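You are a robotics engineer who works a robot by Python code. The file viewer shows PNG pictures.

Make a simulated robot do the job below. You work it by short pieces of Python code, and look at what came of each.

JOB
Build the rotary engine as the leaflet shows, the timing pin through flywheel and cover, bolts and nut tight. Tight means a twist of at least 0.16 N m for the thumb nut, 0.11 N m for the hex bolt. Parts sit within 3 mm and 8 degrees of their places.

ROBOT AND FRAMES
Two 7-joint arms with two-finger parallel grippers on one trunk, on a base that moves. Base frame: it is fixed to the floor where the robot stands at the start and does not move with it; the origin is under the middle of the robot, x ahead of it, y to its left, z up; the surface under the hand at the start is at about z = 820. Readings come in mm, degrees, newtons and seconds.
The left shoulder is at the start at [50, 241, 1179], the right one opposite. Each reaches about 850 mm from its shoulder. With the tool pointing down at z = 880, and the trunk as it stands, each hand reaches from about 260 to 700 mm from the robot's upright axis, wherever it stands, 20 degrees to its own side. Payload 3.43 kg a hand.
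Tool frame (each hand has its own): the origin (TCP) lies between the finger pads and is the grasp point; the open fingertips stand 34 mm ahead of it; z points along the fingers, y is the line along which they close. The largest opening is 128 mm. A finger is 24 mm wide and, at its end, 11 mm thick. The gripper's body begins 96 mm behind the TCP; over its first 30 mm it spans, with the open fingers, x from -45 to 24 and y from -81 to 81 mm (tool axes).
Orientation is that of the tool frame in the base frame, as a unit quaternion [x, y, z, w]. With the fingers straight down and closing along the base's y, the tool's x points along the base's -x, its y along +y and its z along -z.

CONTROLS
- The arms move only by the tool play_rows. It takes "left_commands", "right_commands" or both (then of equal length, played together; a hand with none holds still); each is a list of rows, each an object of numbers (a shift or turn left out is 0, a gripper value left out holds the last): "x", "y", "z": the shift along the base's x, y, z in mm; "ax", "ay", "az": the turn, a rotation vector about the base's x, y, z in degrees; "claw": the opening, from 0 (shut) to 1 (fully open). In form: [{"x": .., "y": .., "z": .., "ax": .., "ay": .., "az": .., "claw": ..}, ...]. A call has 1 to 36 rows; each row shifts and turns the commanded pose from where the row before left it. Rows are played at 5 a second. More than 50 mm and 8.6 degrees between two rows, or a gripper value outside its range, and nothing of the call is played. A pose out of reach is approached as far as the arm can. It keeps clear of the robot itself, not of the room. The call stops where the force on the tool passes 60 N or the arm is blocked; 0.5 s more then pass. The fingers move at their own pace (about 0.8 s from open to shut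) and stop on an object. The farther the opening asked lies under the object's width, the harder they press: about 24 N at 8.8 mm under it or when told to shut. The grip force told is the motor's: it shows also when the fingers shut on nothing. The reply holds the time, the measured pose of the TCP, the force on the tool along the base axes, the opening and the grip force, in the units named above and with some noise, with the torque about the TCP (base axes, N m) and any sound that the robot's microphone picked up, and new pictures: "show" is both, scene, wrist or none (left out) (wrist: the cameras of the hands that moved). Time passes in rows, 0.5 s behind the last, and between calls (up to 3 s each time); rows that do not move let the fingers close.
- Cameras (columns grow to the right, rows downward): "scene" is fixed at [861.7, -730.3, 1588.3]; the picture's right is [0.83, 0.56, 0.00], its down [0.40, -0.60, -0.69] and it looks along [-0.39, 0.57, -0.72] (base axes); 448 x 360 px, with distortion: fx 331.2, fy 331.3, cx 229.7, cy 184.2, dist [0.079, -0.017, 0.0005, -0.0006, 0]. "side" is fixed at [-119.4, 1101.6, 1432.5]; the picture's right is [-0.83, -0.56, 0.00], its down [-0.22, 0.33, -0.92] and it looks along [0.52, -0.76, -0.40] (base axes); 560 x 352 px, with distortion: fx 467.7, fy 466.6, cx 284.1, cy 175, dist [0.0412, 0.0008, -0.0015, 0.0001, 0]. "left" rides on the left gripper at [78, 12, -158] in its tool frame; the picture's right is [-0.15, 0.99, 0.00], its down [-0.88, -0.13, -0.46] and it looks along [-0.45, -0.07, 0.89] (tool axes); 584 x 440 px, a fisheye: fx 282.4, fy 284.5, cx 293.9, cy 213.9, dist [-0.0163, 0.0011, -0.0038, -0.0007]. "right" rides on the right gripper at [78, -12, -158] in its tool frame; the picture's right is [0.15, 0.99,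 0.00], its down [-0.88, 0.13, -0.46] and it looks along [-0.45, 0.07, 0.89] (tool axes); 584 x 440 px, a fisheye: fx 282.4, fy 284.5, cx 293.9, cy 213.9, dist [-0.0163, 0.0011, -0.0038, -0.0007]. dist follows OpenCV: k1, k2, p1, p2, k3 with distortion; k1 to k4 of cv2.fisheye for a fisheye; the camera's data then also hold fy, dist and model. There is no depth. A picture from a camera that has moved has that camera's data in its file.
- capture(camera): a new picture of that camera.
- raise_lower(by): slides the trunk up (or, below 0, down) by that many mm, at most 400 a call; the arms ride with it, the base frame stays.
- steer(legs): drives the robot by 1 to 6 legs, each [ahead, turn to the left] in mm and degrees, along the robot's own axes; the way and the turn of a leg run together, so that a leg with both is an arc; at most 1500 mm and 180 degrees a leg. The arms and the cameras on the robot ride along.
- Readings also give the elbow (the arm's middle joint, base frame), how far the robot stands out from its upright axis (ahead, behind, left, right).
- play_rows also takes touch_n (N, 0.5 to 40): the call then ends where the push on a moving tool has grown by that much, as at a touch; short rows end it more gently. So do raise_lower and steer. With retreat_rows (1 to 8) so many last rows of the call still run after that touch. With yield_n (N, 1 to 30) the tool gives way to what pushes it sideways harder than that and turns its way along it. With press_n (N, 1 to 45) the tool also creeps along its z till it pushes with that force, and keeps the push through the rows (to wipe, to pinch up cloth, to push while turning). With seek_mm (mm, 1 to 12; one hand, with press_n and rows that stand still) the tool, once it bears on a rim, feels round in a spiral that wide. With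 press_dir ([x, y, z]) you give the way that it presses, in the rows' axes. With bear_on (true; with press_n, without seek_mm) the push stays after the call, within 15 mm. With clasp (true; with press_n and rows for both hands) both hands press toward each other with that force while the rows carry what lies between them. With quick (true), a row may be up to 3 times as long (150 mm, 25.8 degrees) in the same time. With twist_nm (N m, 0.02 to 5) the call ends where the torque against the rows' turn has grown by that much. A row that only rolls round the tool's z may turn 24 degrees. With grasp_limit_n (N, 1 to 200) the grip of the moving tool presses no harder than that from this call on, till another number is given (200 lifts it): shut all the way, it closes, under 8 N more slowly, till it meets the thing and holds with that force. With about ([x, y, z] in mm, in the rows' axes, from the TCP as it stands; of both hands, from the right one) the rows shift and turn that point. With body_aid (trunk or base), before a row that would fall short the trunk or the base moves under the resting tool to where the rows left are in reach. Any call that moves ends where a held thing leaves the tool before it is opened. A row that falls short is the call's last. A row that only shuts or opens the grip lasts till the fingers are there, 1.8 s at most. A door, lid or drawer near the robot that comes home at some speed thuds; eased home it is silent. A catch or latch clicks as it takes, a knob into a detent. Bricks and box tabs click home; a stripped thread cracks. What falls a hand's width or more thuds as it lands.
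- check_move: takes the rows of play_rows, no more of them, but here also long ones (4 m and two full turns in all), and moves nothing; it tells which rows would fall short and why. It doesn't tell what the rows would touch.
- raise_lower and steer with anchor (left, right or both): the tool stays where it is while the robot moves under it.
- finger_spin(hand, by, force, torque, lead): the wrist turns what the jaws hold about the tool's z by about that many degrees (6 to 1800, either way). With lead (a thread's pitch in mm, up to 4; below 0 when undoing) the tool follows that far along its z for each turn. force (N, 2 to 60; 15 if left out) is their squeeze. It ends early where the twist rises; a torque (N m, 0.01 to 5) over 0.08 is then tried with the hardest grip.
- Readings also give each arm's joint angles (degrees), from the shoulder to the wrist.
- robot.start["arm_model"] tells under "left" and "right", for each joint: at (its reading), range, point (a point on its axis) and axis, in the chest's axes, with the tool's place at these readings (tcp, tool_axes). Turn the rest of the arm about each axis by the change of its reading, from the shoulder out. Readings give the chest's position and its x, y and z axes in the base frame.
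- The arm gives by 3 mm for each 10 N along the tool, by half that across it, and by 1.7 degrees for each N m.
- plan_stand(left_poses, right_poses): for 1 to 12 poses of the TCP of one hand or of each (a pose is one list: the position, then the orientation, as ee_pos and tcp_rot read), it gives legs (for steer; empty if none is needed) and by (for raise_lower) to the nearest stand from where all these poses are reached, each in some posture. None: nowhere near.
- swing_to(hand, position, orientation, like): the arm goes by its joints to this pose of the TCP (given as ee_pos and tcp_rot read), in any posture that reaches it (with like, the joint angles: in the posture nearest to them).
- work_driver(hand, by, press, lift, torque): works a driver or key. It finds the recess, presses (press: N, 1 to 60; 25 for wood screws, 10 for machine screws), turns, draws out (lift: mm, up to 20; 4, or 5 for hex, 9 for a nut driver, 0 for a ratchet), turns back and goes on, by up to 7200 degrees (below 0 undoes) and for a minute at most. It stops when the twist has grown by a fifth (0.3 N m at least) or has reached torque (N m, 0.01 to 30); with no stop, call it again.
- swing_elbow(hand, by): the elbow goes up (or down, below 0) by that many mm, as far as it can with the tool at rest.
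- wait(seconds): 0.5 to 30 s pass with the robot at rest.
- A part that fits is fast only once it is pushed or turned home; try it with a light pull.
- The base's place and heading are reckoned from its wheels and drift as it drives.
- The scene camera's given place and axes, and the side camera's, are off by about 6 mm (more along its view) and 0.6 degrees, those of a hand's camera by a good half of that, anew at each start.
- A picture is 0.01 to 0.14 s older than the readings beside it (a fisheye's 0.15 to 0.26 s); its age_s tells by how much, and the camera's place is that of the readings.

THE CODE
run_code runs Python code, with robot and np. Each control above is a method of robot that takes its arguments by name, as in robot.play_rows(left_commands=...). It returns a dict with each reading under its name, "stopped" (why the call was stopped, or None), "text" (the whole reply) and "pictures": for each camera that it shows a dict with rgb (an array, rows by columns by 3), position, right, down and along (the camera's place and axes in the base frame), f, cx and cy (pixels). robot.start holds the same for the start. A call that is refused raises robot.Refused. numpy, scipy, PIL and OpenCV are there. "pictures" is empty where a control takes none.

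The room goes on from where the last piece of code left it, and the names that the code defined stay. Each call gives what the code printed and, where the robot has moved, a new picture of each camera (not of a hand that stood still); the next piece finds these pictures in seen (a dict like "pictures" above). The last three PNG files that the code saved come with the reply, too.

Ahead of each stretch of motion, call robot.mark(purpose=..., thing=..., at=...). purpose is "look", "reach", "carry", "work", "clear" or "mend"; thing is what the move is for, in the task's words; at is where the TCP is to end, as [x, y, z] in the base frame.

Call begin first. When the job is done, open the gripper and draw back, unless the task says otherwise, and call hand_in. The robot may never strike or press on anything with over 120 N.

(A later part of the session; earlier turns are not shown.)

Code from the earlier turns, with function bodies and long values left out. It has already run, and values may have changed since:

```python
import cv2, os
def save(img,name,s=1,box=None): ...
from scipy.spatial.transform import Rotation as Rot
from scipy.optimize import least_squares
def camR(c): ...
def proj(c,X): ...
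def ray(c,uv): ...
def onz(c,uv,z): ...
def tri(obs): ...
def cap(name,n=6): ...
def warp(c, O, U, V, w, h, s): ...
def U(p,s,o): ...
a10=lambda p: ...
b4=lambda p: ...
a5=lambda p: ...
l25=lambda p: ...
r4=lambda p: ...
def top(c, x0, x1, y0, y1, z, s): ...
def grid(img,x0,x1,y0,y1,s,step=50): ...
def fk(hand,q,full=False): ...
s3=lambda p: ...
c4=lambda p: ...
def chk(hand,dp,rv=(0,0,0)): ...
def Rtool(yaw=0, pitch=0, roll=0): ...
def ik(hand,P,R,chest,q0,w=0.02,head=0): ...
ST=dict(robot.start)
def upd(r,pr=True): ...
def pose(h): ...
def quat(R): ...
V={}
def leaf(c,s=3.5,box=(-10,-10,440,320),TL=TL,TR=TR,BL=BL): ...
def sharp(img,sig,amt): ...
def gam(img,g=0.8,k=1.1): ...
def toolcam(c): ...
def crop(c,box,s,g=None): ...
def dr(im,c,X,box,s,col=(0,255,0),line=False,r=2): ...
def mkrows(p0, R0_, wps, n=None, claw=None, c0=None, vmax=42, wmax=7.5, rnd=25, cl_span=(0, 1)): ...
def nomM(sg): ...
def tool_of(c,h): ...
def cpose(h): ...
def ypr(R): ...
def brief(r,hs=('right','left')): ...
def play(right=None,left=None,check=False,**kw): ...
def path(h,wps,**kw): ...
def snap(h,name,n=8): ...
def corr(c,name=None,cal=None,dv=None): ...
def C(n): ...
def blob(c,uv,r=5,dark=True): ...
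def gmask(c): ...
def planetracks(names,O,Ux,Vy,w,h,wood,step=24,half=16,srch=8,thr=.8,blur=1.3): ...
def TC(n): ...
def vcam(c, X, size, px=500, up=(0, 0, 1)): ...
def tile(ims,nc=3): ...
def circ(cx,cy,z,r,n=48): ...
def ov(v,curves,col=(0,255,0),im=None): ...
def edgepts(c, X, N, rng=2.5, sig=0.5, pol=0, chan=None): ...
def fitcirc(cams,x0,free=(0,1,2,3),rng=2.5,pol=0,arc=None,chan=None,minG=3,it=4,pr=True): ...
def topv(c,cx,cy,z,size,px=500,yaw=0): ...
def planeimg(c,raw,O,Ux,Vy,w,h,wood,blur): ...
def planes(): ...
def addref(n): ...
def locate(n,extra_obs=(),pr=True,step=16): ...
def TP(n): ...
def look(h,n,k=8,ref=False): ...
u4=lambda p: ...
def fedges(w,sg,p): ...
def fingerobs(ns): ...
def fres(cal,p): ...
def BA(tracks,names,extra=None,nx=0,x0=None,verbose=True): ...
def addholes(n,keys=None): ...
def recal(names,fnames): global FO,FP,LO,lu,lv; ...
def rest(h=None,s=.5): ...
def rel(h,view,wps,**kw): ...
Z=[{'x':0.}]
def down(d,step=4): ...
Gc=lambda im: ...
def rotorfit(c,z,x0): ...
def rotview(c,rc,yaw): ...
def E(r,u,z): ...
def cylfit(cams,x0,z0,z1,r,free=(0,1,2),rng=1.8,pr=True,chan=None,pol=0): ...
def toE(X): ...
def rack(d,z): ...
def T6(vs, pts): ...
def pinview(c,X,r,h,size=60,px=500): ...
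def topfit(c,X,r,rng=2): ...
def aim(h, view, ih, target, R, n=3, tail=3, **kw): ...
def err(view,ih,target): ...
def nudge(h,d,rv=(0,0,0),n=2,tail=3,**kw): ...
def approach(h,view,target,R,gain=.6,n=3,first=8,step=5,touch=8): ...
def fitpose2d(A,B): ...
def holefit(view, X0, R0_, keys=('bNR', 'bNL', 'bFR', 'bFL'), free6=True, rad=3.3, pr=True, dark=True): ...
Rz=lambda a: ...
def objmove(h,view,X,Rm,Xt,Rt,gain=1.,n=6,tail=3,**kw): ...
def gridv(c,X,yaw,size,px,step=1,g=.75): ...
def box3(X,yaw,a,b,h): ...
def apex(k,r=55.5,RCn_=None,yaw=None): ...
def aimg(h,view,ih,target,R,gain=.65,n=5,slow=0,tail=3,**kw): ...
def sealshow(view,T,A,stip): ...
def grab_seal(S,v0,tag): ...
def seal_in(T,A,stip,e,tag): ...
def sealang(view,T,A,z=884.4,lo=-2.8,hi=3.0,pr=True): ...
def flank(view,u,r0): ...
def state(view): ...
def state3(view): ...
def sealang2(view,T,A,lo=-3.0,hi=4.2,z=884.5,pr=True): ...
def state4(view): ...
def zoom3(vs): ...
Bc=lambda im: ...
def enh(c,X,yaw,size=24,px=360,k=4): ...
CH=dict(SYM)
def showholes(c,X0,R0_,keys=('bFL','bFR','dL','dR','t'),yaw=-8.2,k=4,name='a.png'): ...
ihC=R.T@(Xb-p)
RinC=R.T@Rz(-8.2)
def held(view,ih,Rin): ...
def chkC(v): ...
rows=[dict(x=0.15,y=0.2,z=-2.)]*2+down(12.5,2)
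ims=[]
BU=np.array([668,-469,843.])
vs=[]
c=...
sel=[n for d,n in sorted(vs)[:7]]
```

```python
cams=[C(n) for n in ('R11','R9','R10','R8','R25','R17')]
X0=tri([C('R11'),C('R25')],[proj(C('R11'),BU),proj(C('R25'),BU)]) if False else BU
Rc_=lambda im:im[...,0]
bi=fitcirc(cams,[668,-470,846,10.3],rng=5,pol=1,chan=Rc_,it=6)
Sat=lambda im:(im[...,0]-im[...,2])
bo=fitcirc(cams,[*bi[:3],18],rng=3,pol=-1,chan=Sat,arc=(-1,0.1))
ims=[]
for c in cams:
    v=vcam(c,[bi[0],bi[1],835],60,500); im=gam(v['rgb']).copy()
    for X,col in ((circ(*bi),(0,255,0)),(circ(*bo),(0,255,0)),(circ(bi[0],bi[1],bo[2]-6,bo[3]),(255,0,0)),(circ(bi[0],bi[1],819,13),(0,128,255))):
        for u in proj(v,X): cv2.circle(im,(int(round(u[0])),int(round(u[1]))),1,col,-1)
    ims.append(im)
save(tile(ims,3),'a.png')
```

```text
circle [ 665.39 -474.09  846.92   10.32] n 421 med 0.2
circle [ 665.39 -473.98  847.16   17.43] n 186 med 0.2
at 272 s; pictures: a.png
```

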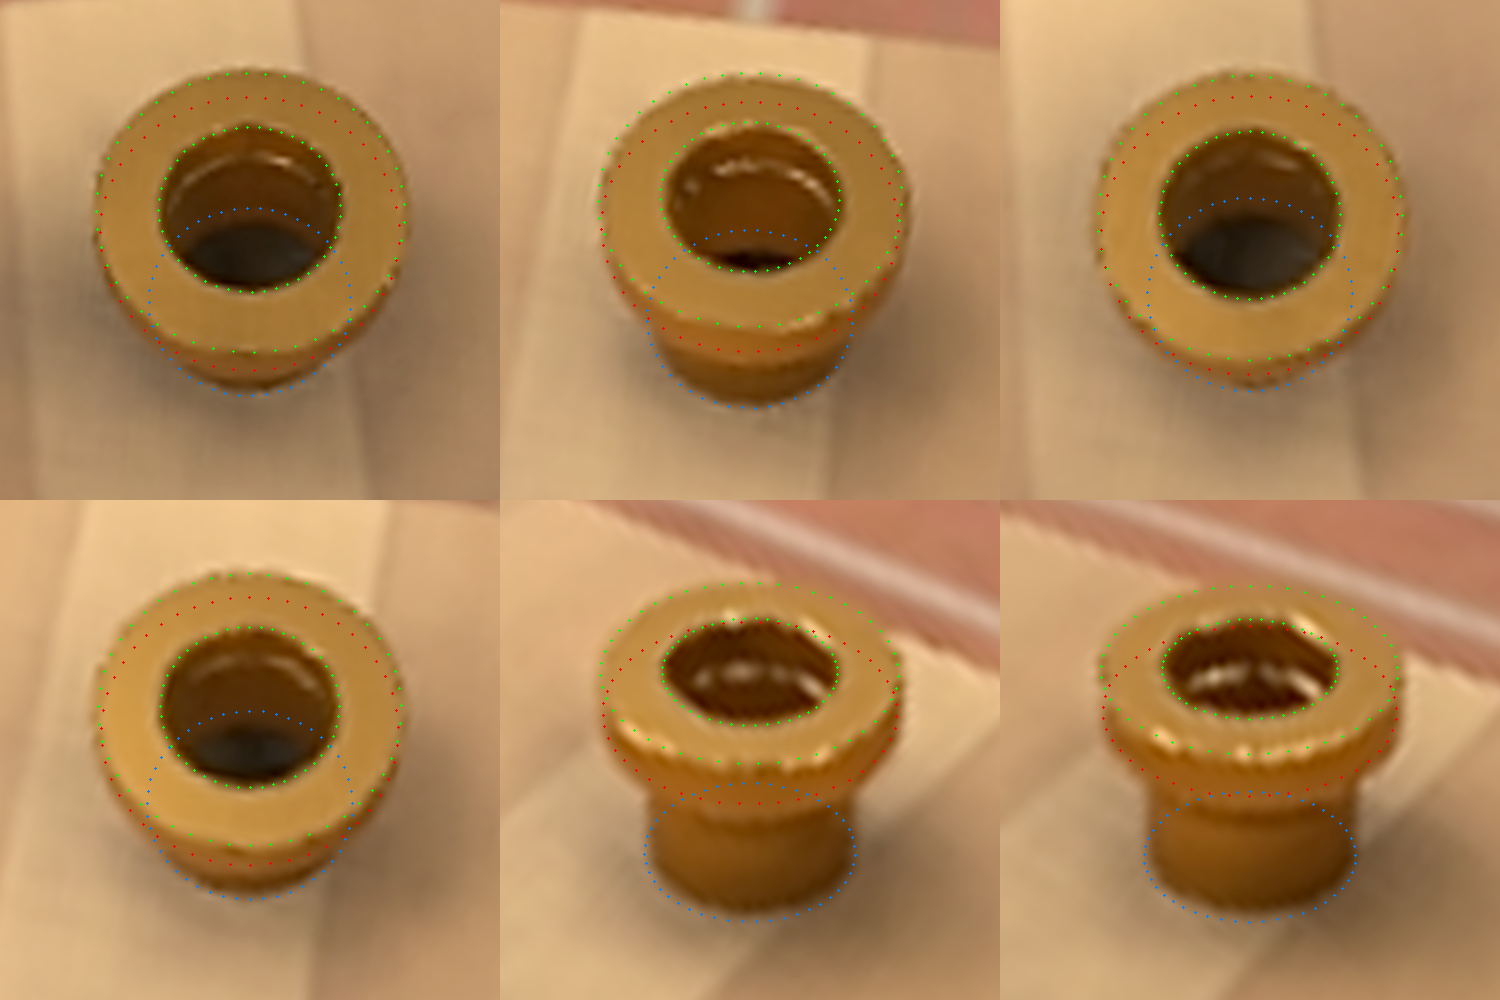

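```python
BU=np.array([665.4,-474.0,847.0])
robot.mark(purpose='clear',thing='clear cover',at=[533,107,1020])
play(right=[{'claw':58/128}]+Z*1)
robot.mark(purpose='reach',thing='brass bushing',at=[665.4,-474,874.5])
p,R=TP('R86'); Rb=Rtool(170.5)
wps=[(p+[0,0,100],None),([560,-60,1020],Rb),([640,-390,965],Rb),([BU[0],BU[1],915],Rb)]
rows=rel('right','R86',wps,rnd=25)
P=p+np.cumsum([[r['x'],r['y'],r['z']] for r in rows],0); print(P.round(0))
r=play(right=rows+Z*3,check=True)
if r is not None:
    look('right','R87'); c=C('R87')
    fitcirc([c],[*BU,10.3],free=(0,1,3),rng=3,pol=1,chan=Rc_)
    fitcirc([c]+cams,[*BU,10.3],rng=3,pol=1,chan=Rc_)
```

```text
t=272.6 stopped=None
 right p=[531.7 106.7 931. ] ypr=[170.13   0.14   0.03] F=[-0.6, 0.4, 0.1] T=[0.0, 0.03, 0.0] w=57.8 gf=0.1 q=[ 106    9 -108  100  -76   72  108]
 right joints allow a turn about the tool's z of: [90.0, -280.0]
[[ 533.  107.  941.]
 [ 533.  107.  972.]
 [ 533.  106. 1011.]
 [ 536.   87. 1029.]
 [ 542.   48. 1027.]
 [ 549.    9. 1025.]
 [ 555.  -30. 1022.]
 [ 562.  -69. 1018.]
 [ 571. -107. 1012.]
 [ 581. -145. 1006.]
 [ 590. -183.  999.]
 [ 599. -221.  993.]
 [ 608. -259.  987.]
 [ 618. -298.  980.]
 [ 627. -336.  974.]
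 [ 636. -374.  968.]
 [ 646. -409.  954.]
 [ 656. -442.  934.]
 [ 663. -466.  920.]
 [ 665. -474.  915.]]
t=277.2 stopped=None
 right p=[ 666.2 -476.8  914.3] ypr=[170.65  -0.13  -0.09] F=[-0.3, -0.4, 0.3] T=[0.01, 0.0, 0.0] w=57.8 gf=0.1 q=[ 104   83 -110   81  -87   84   18]
 right joints allow a turn about the tool's z of: [150.0, -190.0]
R87 pts 39 med 0.19 dv [-0.18 -0.74 -0.45 -0.08  0.06  0.02] TCP [ 665.82 -477.8   913.94] ypr [170.67  -0.08  -0.  ]
circle [ 665.23 -474.44  847.     10.37] n 73 med 0.13
circle [ 665.35 -474.21  846.81   10.36] n 497 med 0.17
at 277 s; pictures: scene, right, side
```

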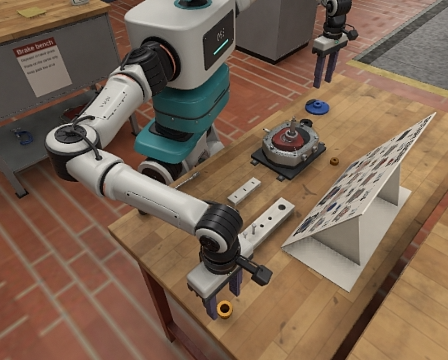

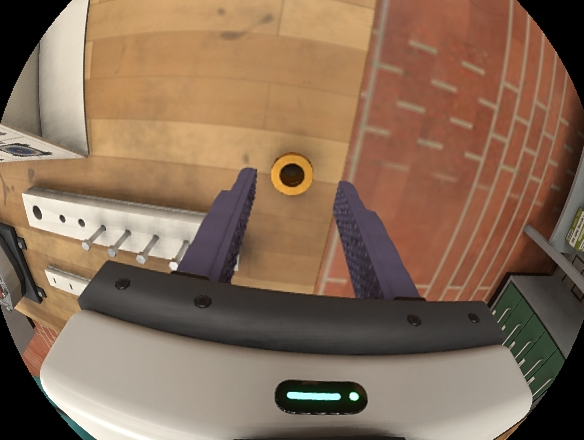

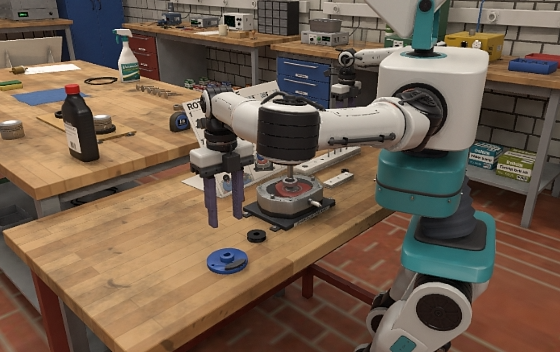

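```python
BU=np.array([665.3,-474.3,847.0])
approach('right','R87',[BU[0],BU[1],873.8],Rb,gain=.7,first=18,step=5)
look('right','R88'); c=C('R88')
fitcirc([c],[*BU,10.3],free=(0,1,3),rng=3,pol=1,chan=Rc_)
```

```text
t=279.5 stopped=None
 right p=[ 662.9 -472.6  875.5] ypr=[170.65  -0.1    0.02] F=[0.4, 0.4, 0.3] T=[0.01, -0.02, 0.0] w=57.8 gf=0.1 q=[  98   82 -112   81  -87   77   19]
 right joints allow a turn about the tool's z of: [150.0, -190.0]
R88 pts 27 med 0.26 dv [ 0.83 -0.56 -0.43 -0.05 -0.08  0.03] TCP [ 663.97 -473.34  874.94] ypr [170.68  -0.18   0.06]
circle [ 665.26 -474.66  847.     10.44] n 73 med 0.15
at 280 s; pictures: scene, right, side
```

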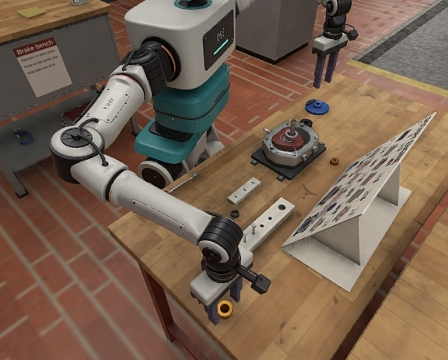

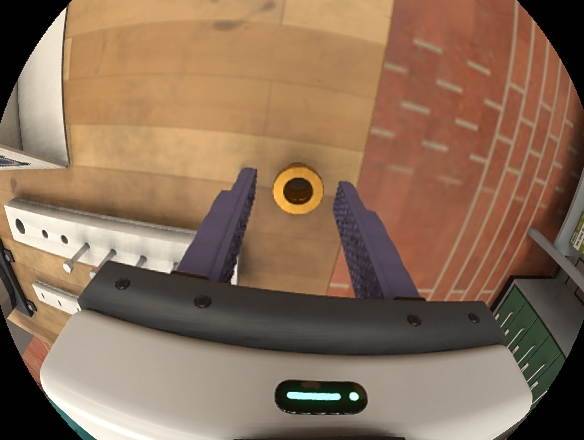

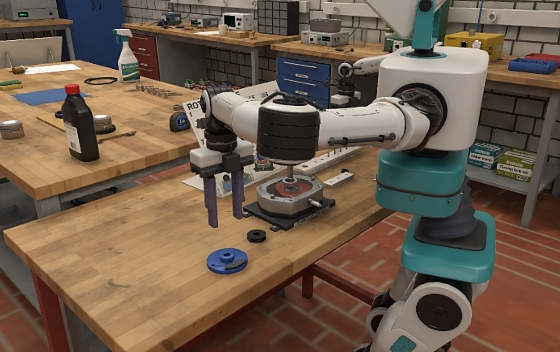

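```python
play(right=[dict(x=0.8,y=-0.8,z=-1.3,claw=50/128),{'claw':0.}]+Z*2)
look('right','R89'); c=C('R89')
b=fitcirc([c],[*BU,10.3],free=(0,1,3),rng=3,pol=1,chan=Rc_)
p,R=TP('R89'); ihB=R.T@(np.array([b[0],b[1],819.])-p); RinB=R.T; print(ihB)
```

```text
t=280.6 stopped=None
 right p=[ 663.9 -473.6  873.6] ypr=[170.26  -0.04  -0.02] F=[-0.2, 0.1, -0.7] T=[0.03, -0.01, -0.02] w=35.2 gf=24.2 q=[  98   82 -112   81  -87   77   19]
 right joints allow a turn about the tool's z of: [150.0, -190.0]
R89 pts 32 med 0.32 dv [ 0.48 -0.7  -0.13 -0.05 -0.05  0.03] TCP [ 664.48 -474.5   873.45] ypr [170.29  -0.09   0.01]
circle [ 665.32 -474.53  847.     10.45] n 73 med 0.14
[ 0.748 -0.12  54.455]
at 281 s; pictures: scene, right, side
```

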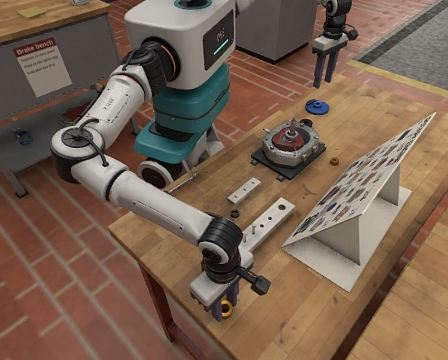

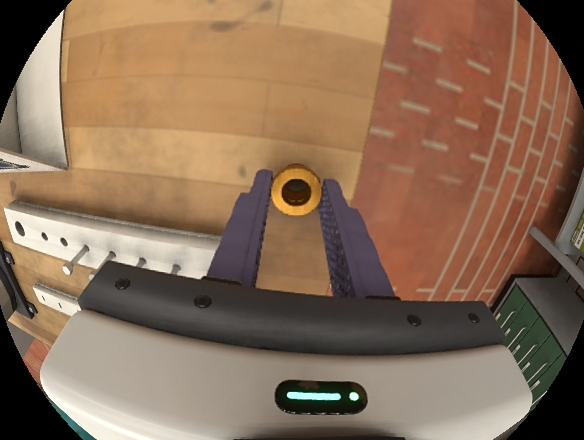

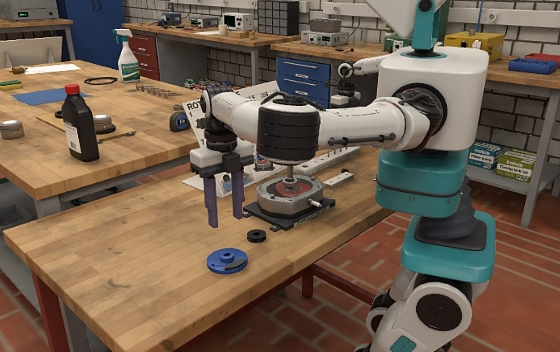

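```python
Rt=Rtool(170.4); XB=E(0,0,886.4); pt=XB-Rt@ihB
robot.mark(purpose='carry',thing='brass bushing',at=[float(x) for x in pt.round(1)])
wps=[(p+[0,0,75],None),([620,-330,1000],Rt),([545,20,1045],Rt),([pt[0],pt[1]-2,1045],Rt),([pt[0],pt[1]-1.5,1033],Rt)]
rows=rel('right','R89',wps,rnd=25)
P=p+np.cumsum([[r['x'],r['y'],r['z']] for r in rows],0); print(P.round(0))
r=play(right=rows+Z*3,check=True)
if r is not None:
    look('right','R90'); X,Rm=held('R90',ihB,RinB); print(X,toE(X),ST['right_mean force'])
    c=C('R90'); print(X+Rm@[0,0,28]); fitcirc([c],[*(X+Rm@[0,0,28]),10.4],free=(0,1,3),rng=2,chan=None)
    save(np.hstack([V[n]['rgb'][130:260,230:360] for n in ('R89','R90')]),'a.png',5)
```

```text
[[ 664. -474.  884.]
 [ 664. -474.  915.]
 [ 662. -466.  949.]
 [ 651. -431.  964.]
 [ 640. -394.  977.]
 [ 628. -357.  990.]
 [ 618. -319. 1001.]
 [ 609. -280. 1006.]
 [ 601. -240. 1012.]
 [ 592. -201. 1017.]
 [ 584. -161. 1022.]
 [ 575. -122. 1027.]
 [ 567.  -82. 1032.]
 [ 558.  -42. 1037.]
 [ 550.   -3. 1042.]
 [ 543.   37. 1045.]
 [ 537.   77. 1045.]
 [ 533.  101. 1039.]
 [ 533.  105. 1033.]]
t=285.1 stopped=None
 right p=[ 532.1  106.9 1033.1] ypr=[170.62   0.23  -0.22] F=[0.0, -0.3, -0.6] T=[-0.01, 0.02, 0.01] w=35.2 gf=23.8 q=[111  11 -96  98 -70  86 106]
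 right joints allow a turn about the tool's z of: [110.0, -280.0]
R90 pts 177 med 0.12 dv [ 0.34  0.33  1.73 -0.16 -0.02  0.04] TCP [ 532.44  106.78 1034.78] ypr [170.66   0.18  -0.07]
[533.031 106.864 980.319] [-0.001 -0.385] [0.03, 0.06, -1.09]
[ 533.155  106.804 1008.318]
circle [ 533.24  106.78 1008.32   10.49] n 64 med 0.18
at 285 s; pictures: scene, right, side, a.png
```

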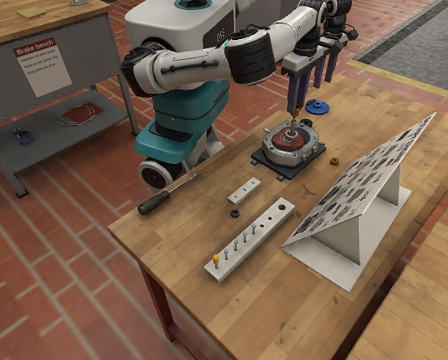

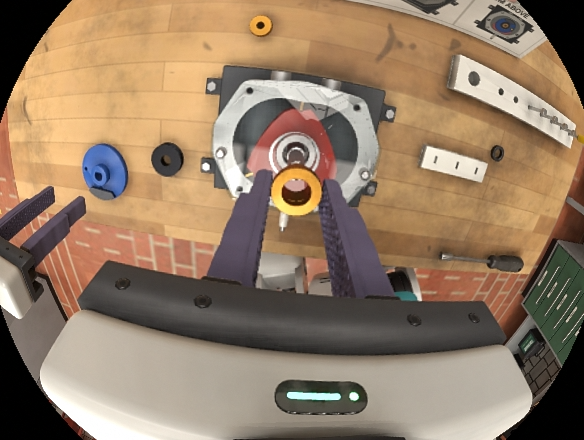

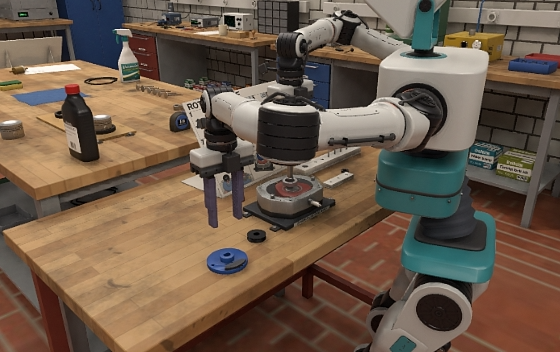

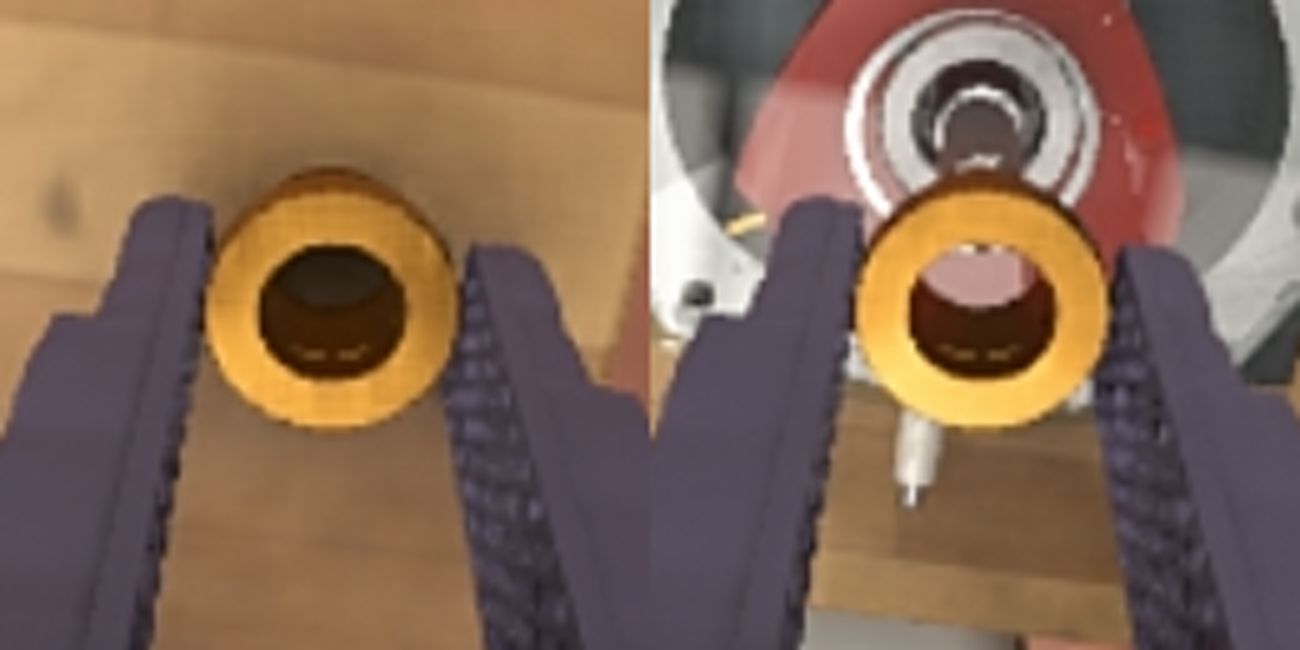

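```python
rows=[dict(x=-0.1,z=-5.,ay=-0.01) for i in range(12)]
play(right=rows+Z*3,touch_n=6)
look('right','R91'); X,Rm=held('R91',ihB,RinB); print(X,toE(X),Rot.from_matrix(Rm@Rz(0)).as_euler('ZYX',degrees=True),ST['right_mean force'])
c=C('R91')
v=vcam(c,E(0,0,935),90,900); im=gam(v['rgb']).copy()
for XX,col in ((circ(*E(0,0,956.5),8),(255,0,0)),(circ(*E(0,0,972),4),(255,0,0)),(circ(*E(0,0,906.4),13.3),(0,128,255)),(circ(*E(0,0,906.4),21),(0,128,255)),(circ(*(X+Rm@[0,0,28]),10.4),(0,255,0))):
    for u in proj(v,XX): cv2.circle(im,(int(round(u[0])),int(round(u[1]))),1,col,-1)
save(im,'a.png')
```

```text
t=288.3 stopped=None
 right p=[532.4 106.9 973.3] ypr=[170.61   0.11  -0.05] F=[0.1, -0.3, -0.7] T=[0.0, 0.01, 0.01] w=35.2 gf=23.6 q=[ 106   10 -101  100  -75   79  107]
 right joints allow a turn about the tool's z of: [100.0, -280.0]
R91 pts 181 med 0.12 dv [-0.54  0.95  0.14 -0.01  0.04  0.08] TCP [531.75 107.75 973.53] ypr [170.69   0.14  -0.03]
[532.381 107.798 919.069] [-0.815 -1.179] [0.39  0.218 0.086] [-0.16, -0.13, -0.76]
at 288 s; pictures: scene, right, side, a.png
```

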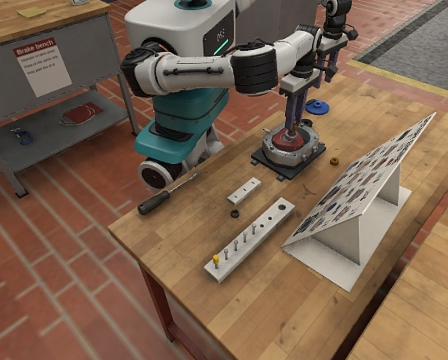

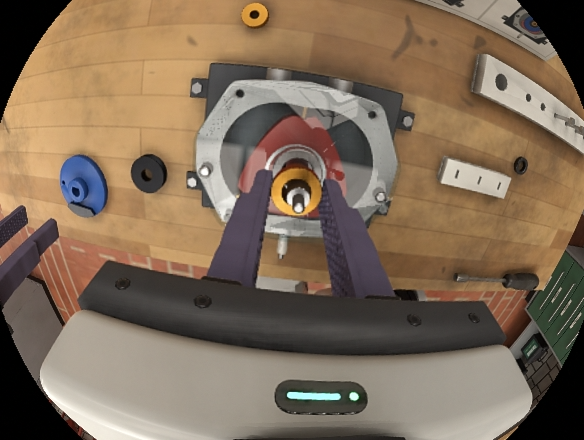

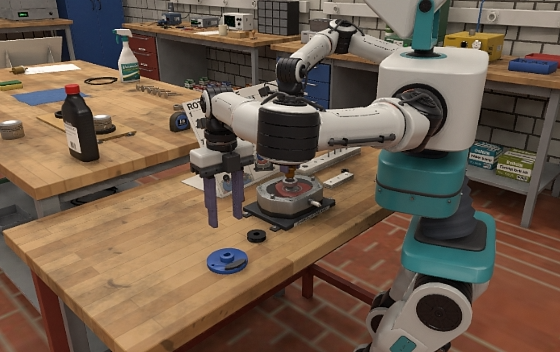

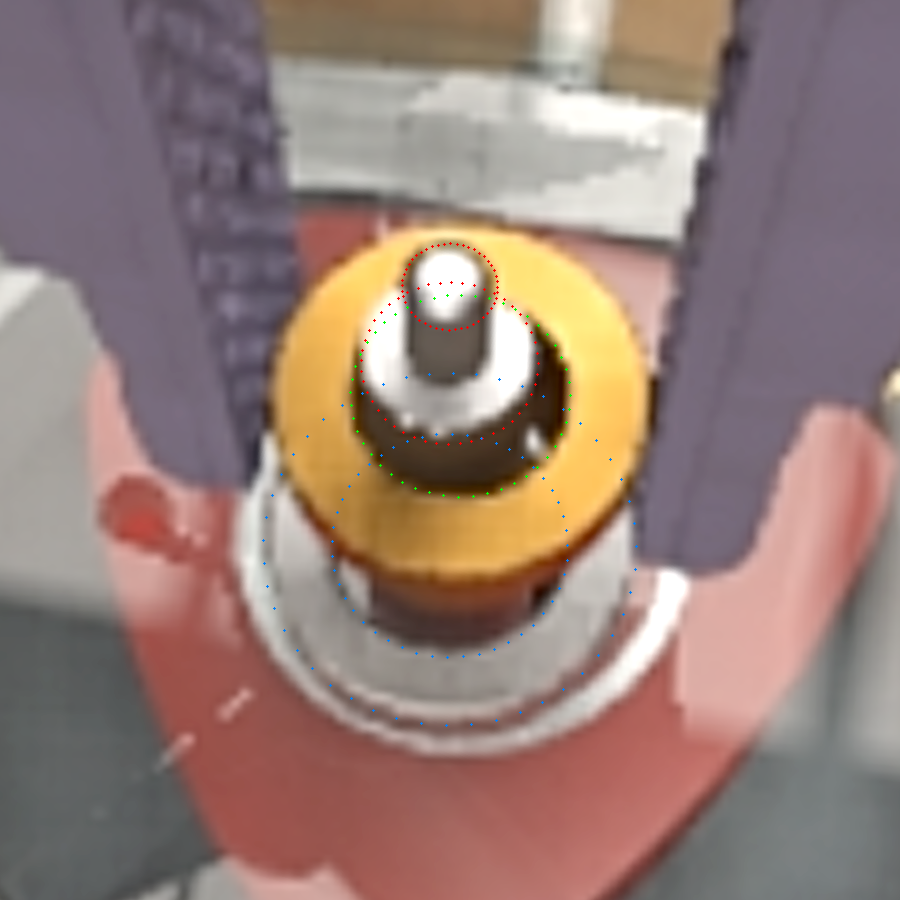

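```python
rows=[dict(x=0.35,y=-0.35,z=-1.5)]*2+down(32,2.5)
play(right=[dict(r) for r in rows]+Z*2,touch_n=8)
look('right','R92'); X,Rm=held('R92',ihB,RinB); print(X,toE(X),Rot.from_matrix(Rm@Rz(0)).as_euler('ZYX',degrees=True),ST['right_mean force'])
c=C('R92')
v=vcam(c,E(0,0,925),90,900); im=gam(v['rgb']).copy()
for XX,col in ((circ(*E(0,0,956.5),8),(255,0,0)),(circ(*E(0,0,906.4),21),(0,128,255)),(circ(*(X+Rm@[0,0,28]),10.4),(0,255,0)),(circ(*(X+Rm@[0,0,28]),18),(0,255,0))):
    for u in proj(v,XX): cv2.circle(im,(int(round(u[0])),int(round(u[1]))),1,col,-1)
save(im,'a.png')
```

```text
t=292.1 stopped=stopped in row 17 (right hand): the force on the tool changed by as much as was asked; the commanded pose now lies on the row's line, as far along as the tool got
 right p=[533.5 107.1 941.4] ypr=[170.63   0.19  -0.02] F=[-0.8, -1.1, 0.0] T=[-0.06, -0.01, -0.01] w=35.2 gf=23.7 q=[ 104   10 -104  100  -78   77  108]
 right joints allow a turn about the tool's z of: [90.0, -280.0] | stopped in row 17 (right hand): the force on the tool changed by as much as was asked; the commanded pose now lies on the row's line, as far along as the tool got
R92 pts 155 med 0.14 dv [-0.89 -0.01  0.52 -0.06 -0.03  0.02] TCP [532.66 106.86 941.83] ypr [170.65   0.15   0.03]
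[533.272 106.853 887.372] [-0.029 -0.145] [0.358 0.234 0.023] [-2.06, -2.29, 8.02]
at 292 s; pictures: scene, right, side, a.png
```

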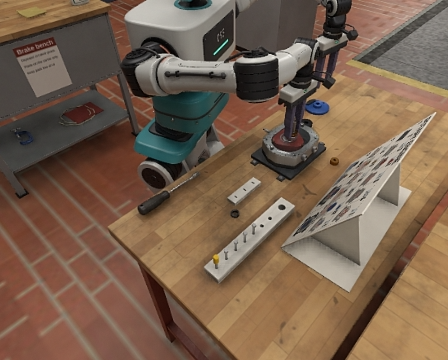

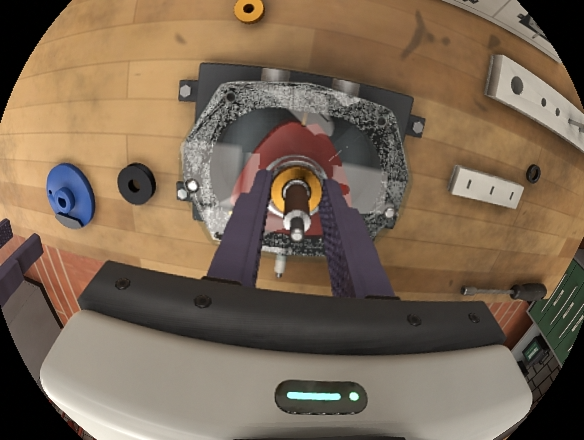

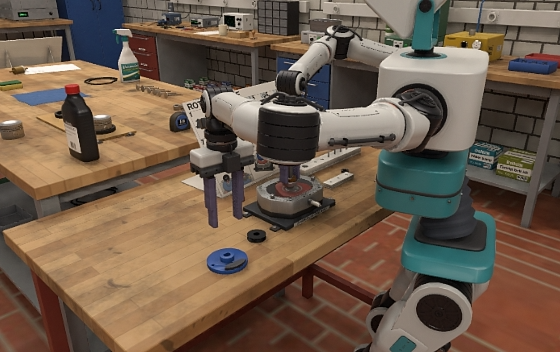

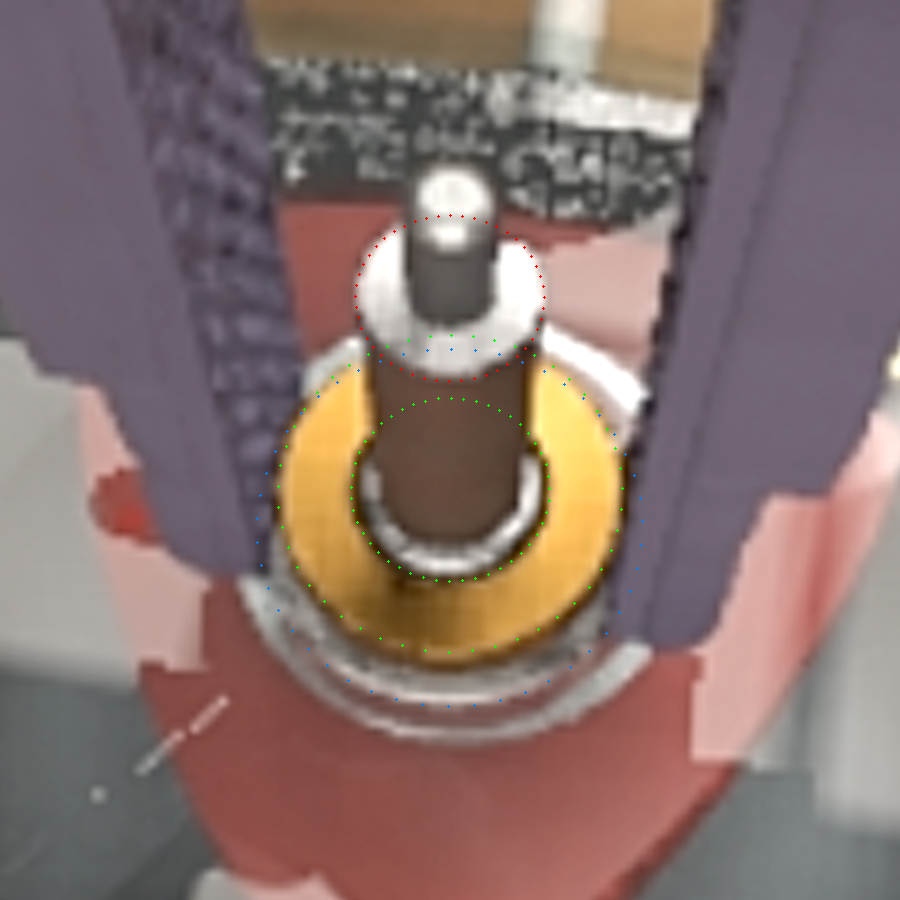

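```python
BL=[np.array([613.66,-262.66,880.6]),np.array([607.79,-297.08,880.6]),np.array([601.98,-331.69,880.6]),np.array([596.13,-366.34,880.6])]
def best(X,k=6,hand='R'):
    vs=[]
    for n in V:
        if n[0]!=hand: continue
        c=C(n); u=proj(c,X); d=np.linalg.norm(X-c['position'])
        if 20<u[0]<564 and 15<u[1]<260 and np.hypot(u[0]-294,u[1]-214)<285 and (X-c['position'])@c['along']>0: vs.append((round(d),n,round(np.degrees(np.arccos((c['position'][2]-X[2])/d)))))
    return sorted(vs)[:k]
for B in BL: print(best(B,12))
sel=['R11','R9','R10','R8','R25','R17','R88','R16']
save(tile([gam(vcam(C(n),BL[0]-[0,0,15],60,400)['rgb']) for n in sel],4),'a.png')
save(tile([gam(topv(C(n),B[0],B[1],B[2],24,300,0)) for n in ('R11','R9','R8','R25') for B in BL],4),'b.png')
```

```text
[(193, 'R25', 24), (194, 'R26', 24), (199, 'R17', 28), (199, 'R18', 28), (222, 'R24', 21), (232, 'R16', 25), (261, 'R5', 31), (262, 'R4d', 31), (265, 'R4', 31), (314, 'R87', 53), (338, 'R3', 25), (403, 'R50', 58)]
[(200, 'R25', 28), (200, 'R26', 28), (211, 'R17', 34), (211, 'R18', 34), (228, 'R24', 24), (243, 'R16', 30), (278, 'R5', 37), (279, 'R4d', 37), (281, 'R4', 36), (294, 'R87', 50), (352, 'R3', 30), (427, 'R50', 60)]
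[(212, 'R25', 34), (213, 'R26', 34), (228, 'R18', 40), (229, 'R17', 40), (239, 'R24', 30), (258, 'R16', 36), (277, 'R87', 47), (298, 'R5', 41), (299, 'R4d', 42), (301, 'R4', 41), (369, 'R3', 34), (447, 'R28', 63)]
[(230, 'R25', 40), (230, 'R26', 40), (250, 'R17', 45), (250, 'R18', 45), (254, 'R24', 35), (277, 'R16', 41), (320, 'R5', 46), (322, 'R4d', 46), (324, 'R4', 46), (388, 'R3', 38), (465, 'R1', 50), (474, 'R28', 65)]
at 292 s; pictures: a.png, b.png
```

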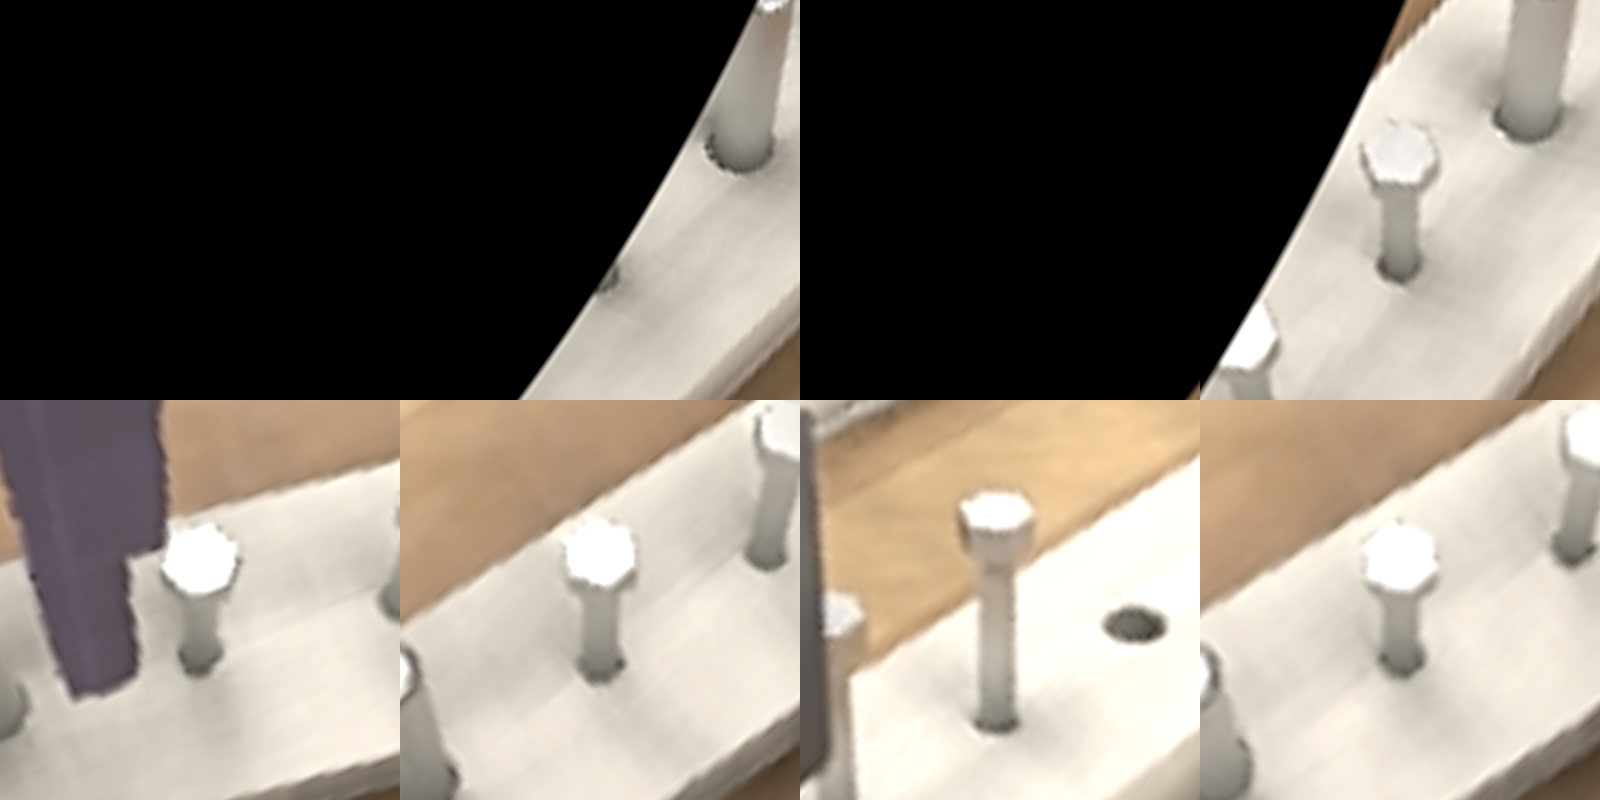

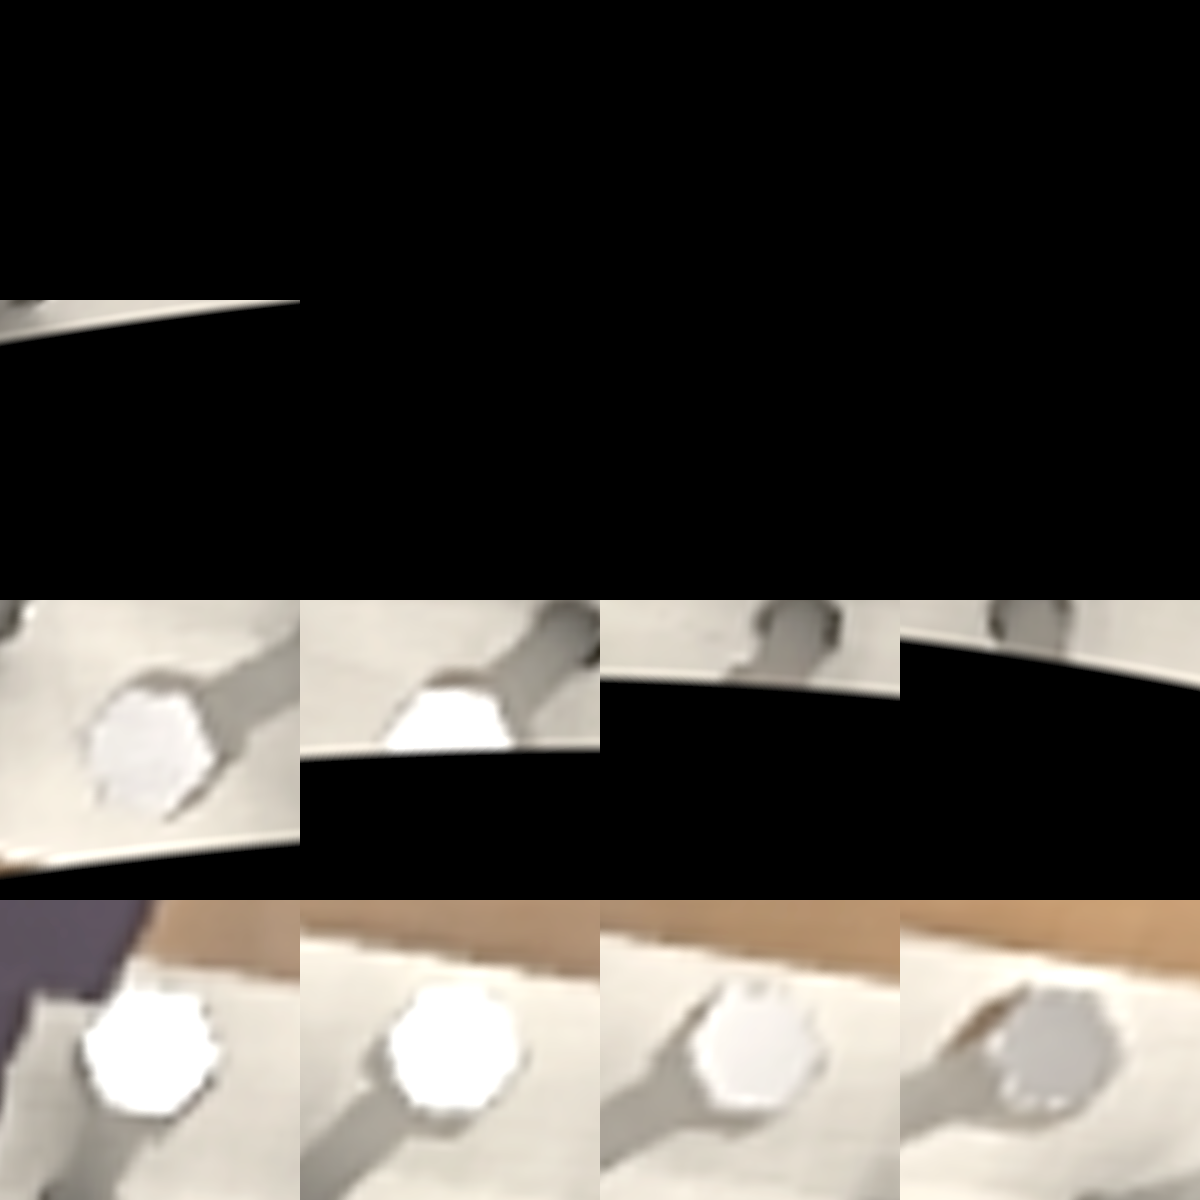

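```python
def hexpts(x,n=7):
    # x: cx,cy,z,apothem,angle of a flat's normal
    X=[];N=[]
    for k in range(6):
        a=np.radians(x[4]+60*k); nrm=np.array([np.cos(a),np.sin(a),0]); t=np.array([-nrm[1],nrm[0],0])
        X.append([np.array(x[:3])+nrm*x[3]+t*s*x[3]*.577 for s in np.linspace(-.7,.7,n)]); N.append([nrm]*n)
    return np.array(X),np.array(N)
def hexfit(cams,x0,free=(0,1,3,4),rng=1.8,pol=0,pr=True,far=None):
    x=np.array(x0,float); free=list(free)
    for it in range(4):
        ob=[]; X,N=hexpts(x)
        for c in cams:
            for k in range(6):
                w=c['position']-x[:3]; w[2]=0; w/=np.linalg.norm(w)
                if far is not None and N[k,0]@w>far: continue
                u,g,n=edgepts(c,X[k],N[k],max(rng*.8**it,1.1),pol=pol); ok=g>6; ob.append((c,k,u[ok],n[ok],np.where(ok)[0]))
        def f(p):
            y=x.copy(); y[free]=p; X,_=hexpts(y)
            return np.concatenate([((proj(c,X[k][i])-u)*n).sum(1) for c,k,u,n,i in ob if len(i)])
        s=least_squares(f,x[free],loss='cauchy',f_scale=.25); x[free]=s.x
    if pr: print('hex',x.round(2),'n',len(s.fun),'med',np.median(np.abs(s.fun)).round(2))
    return x
ims=[]
for B in BL:
    for a0 in (0,-10):
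        x=hexfit([C(n) for n in ('R25','R26','R17','R18','R24','R16')],[*B,5,a0],free=(0,1,2,3,4),pol=-1)
    for n in ('R25','R17','R24','R87'):
        c=C(n); d=dict(c); d['rgb']=c['f32']; im=np.clip((topv(d,B[0],B[1],B[2],20,300,0)-130)*2,0,255).astype(np.uint8).copy()
        for P in hexpts(x)[0].reshape(-1,3): cv2.circle(im,(int(round(149.5-15*(P[1]-B[1]))),int(round(149.5-15*(P[0]-B[0])))),1,(255,0,0),-1)
        ims.append(im)
save(tile(ims,4),'a.png')
```

```text
hex [ 613.46 -262.55  880.88    4.68   -6.07] n 252 med 0.19
hex [ 613.45 -262.54  880.9     4.68   -6.23] n 252 med 0.19
hex [ 607.71 -297.27  880.43    4.54   -9.39] n 241 med 0.18
hex [ 607.7  -297.26  880.43    4.54   -9.35] n 241 med 0.19
hex [ 602.06 -332.13  879.85    4.47   -5.46] n 201 med 0.19
hex [ 602.03 -332.08  879.92    4.47   -5.56] n 203 med 0.19
hex [ 596.05 -366.51  879.54    4.16  -10.46] n 150 med 0.16
hex [ 596.03 -366.44  879.64    4.16  -12.36] n 151 med 0.17
at 292 s; pictures: a.png
```

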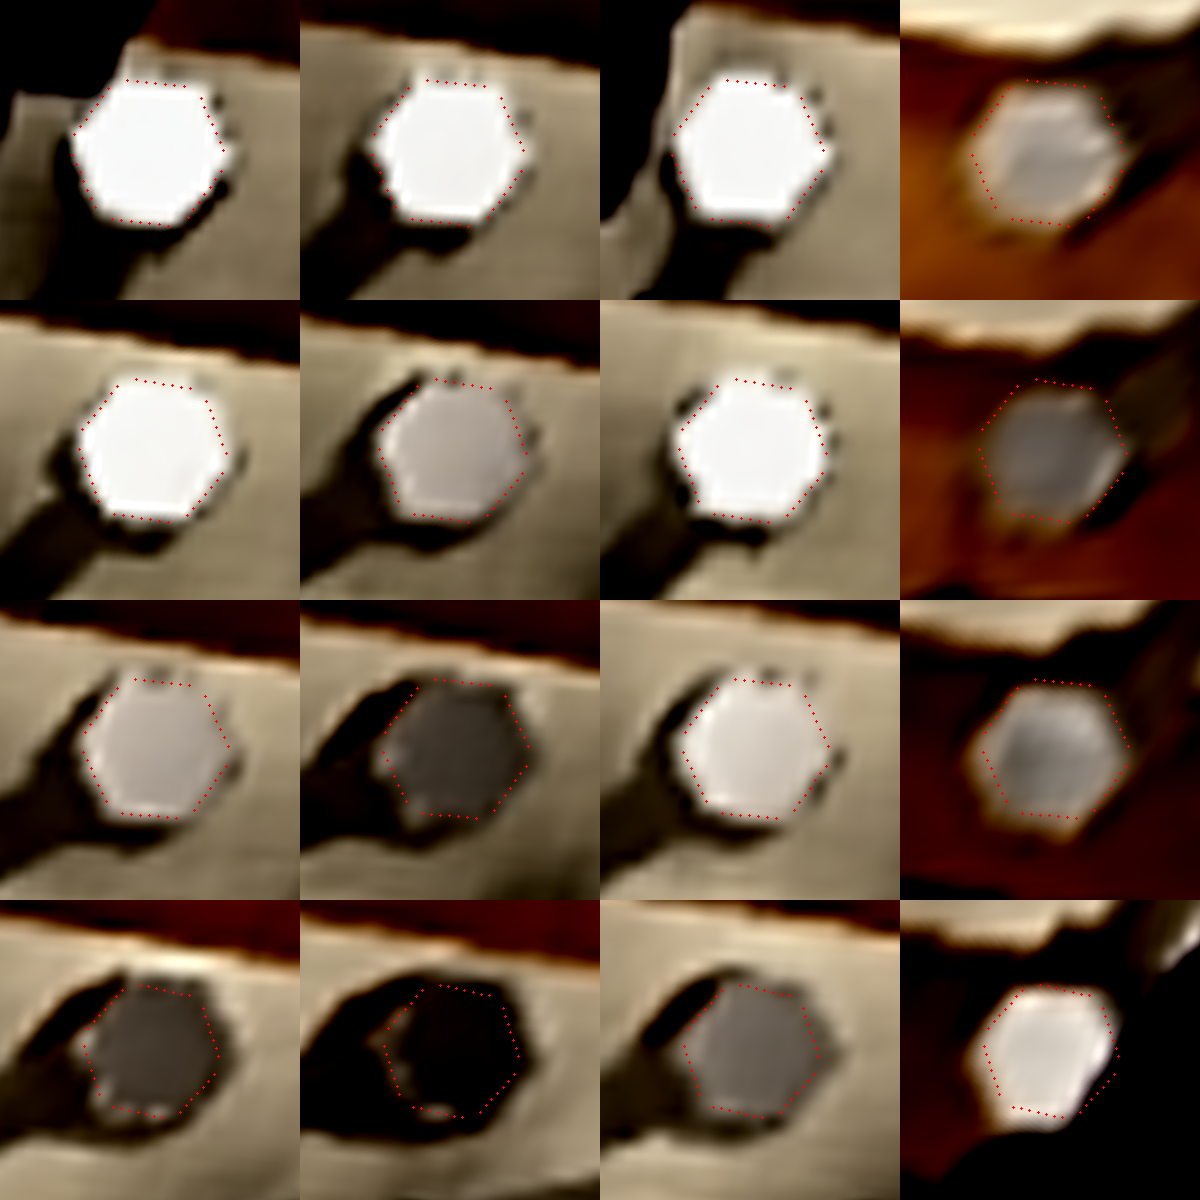

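```python
robot.mark(purpose='clear',thing='brass bushing',at=[533,107,1030])
play(right=[{'claw':48/128}]+Z*1)
look('right','R93'); c=C('R93')
fitcirc([c],[*E(0,0,914.4),17.6],free=(0,1,2),rng=2,pol=-1,chan=Sat,arc=(-.3,1))
Rk=Rtool(260.5)
B=BL[0]
robot.mark(purpose='reach',thing='hex bolt 1',at=[float(B[0]),float(B[1]),909.5])
p,R=TP('R93')
wps=[(p+[0,0,88],None),([560,-20,1015],Rtool(200)),([B[0],B[1]+20,950],Rk),([B[0],B[1]+1.5,932],Rk)]
rows=rel('right','R93',wps,rnd=25,claw=28,cl_span=(.4,.8))
P=p+np.cumsum([[r['x'],r['y'],r['z']] for r in rows],0); print(P.round(0))
r=play(right=rows+Z*3,check=True)
if r is not None:
    look('right','R94'); c=C('R94')
    save(gam(vcam(c,B-[0,0,10],70,700)['rgb']),'a.png')
```

```text
t=293.3 stopped=None
 right p=[533.3 106.3 942. ] ypr=[170.58   0.25   0.05] F=[-0.1, -0.5, 0.6] T=[0.0, 0.01, 0.0] w=47.9 gf=0.1 q=[ 104   10 -104  100  -78   77  108]
 right joints allow a turn about the tool's z of: [90.0, -280.0]
R93 pts 153 med 0.13 dv [-0.23  1.14 -0.14 -0.01 -0.05  0.12] TCP [533.19 107.24 941.84] ypr [170.7    0.19   0.04]
circle [533.97 106.74 917.04  17.6 ] n 38 med 0.1
[[ 533.  107.  953.]
 [ 533.  107.  984.]
 [ 534.  105. 1022.]
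 [ 539.   79. 1027.]
 [ 546.   47. 1023.]
 [ 553.   15. 1019.]
 [ 559.  -16. 1015.]
 [ 566.  -44. 1008.]
 [ 572.  -71. 1000.]
 [ 579.  -98.  992.]
 [ 585. -125.  984.]
 [ 592. -152.  976.]
 [ 598. -179.  969.]
 [ 605. -206.  961.]
 [ 611. -233.  952.]
 [ 614. -254.  939.]
 [ 614. -261.  932.]]
t=297.4 stopped=None
 right p=[ 613.1 -262.4  932.5] ypr=[-99.48   0.39  -0.03] F=[0.7, -0.1, 0.3] T=[0.02, 0.01, -0.02] w=28.2 gf=0.1 q=[  97   75 -100  115  -90   87  -30]
 right joints allow a turn about the tool's z of: [200.0, -140.0]
R94 pts 99 med 0.17 dv [-0.17 -0.3  -1.83 -0.01 -0.02  0.08] TCP [ 613.09 -262.69  930.7 ] ypr [-99.39   0.39  -0.  ]
at 297 s; pictures: scene, right, side, a.png
```

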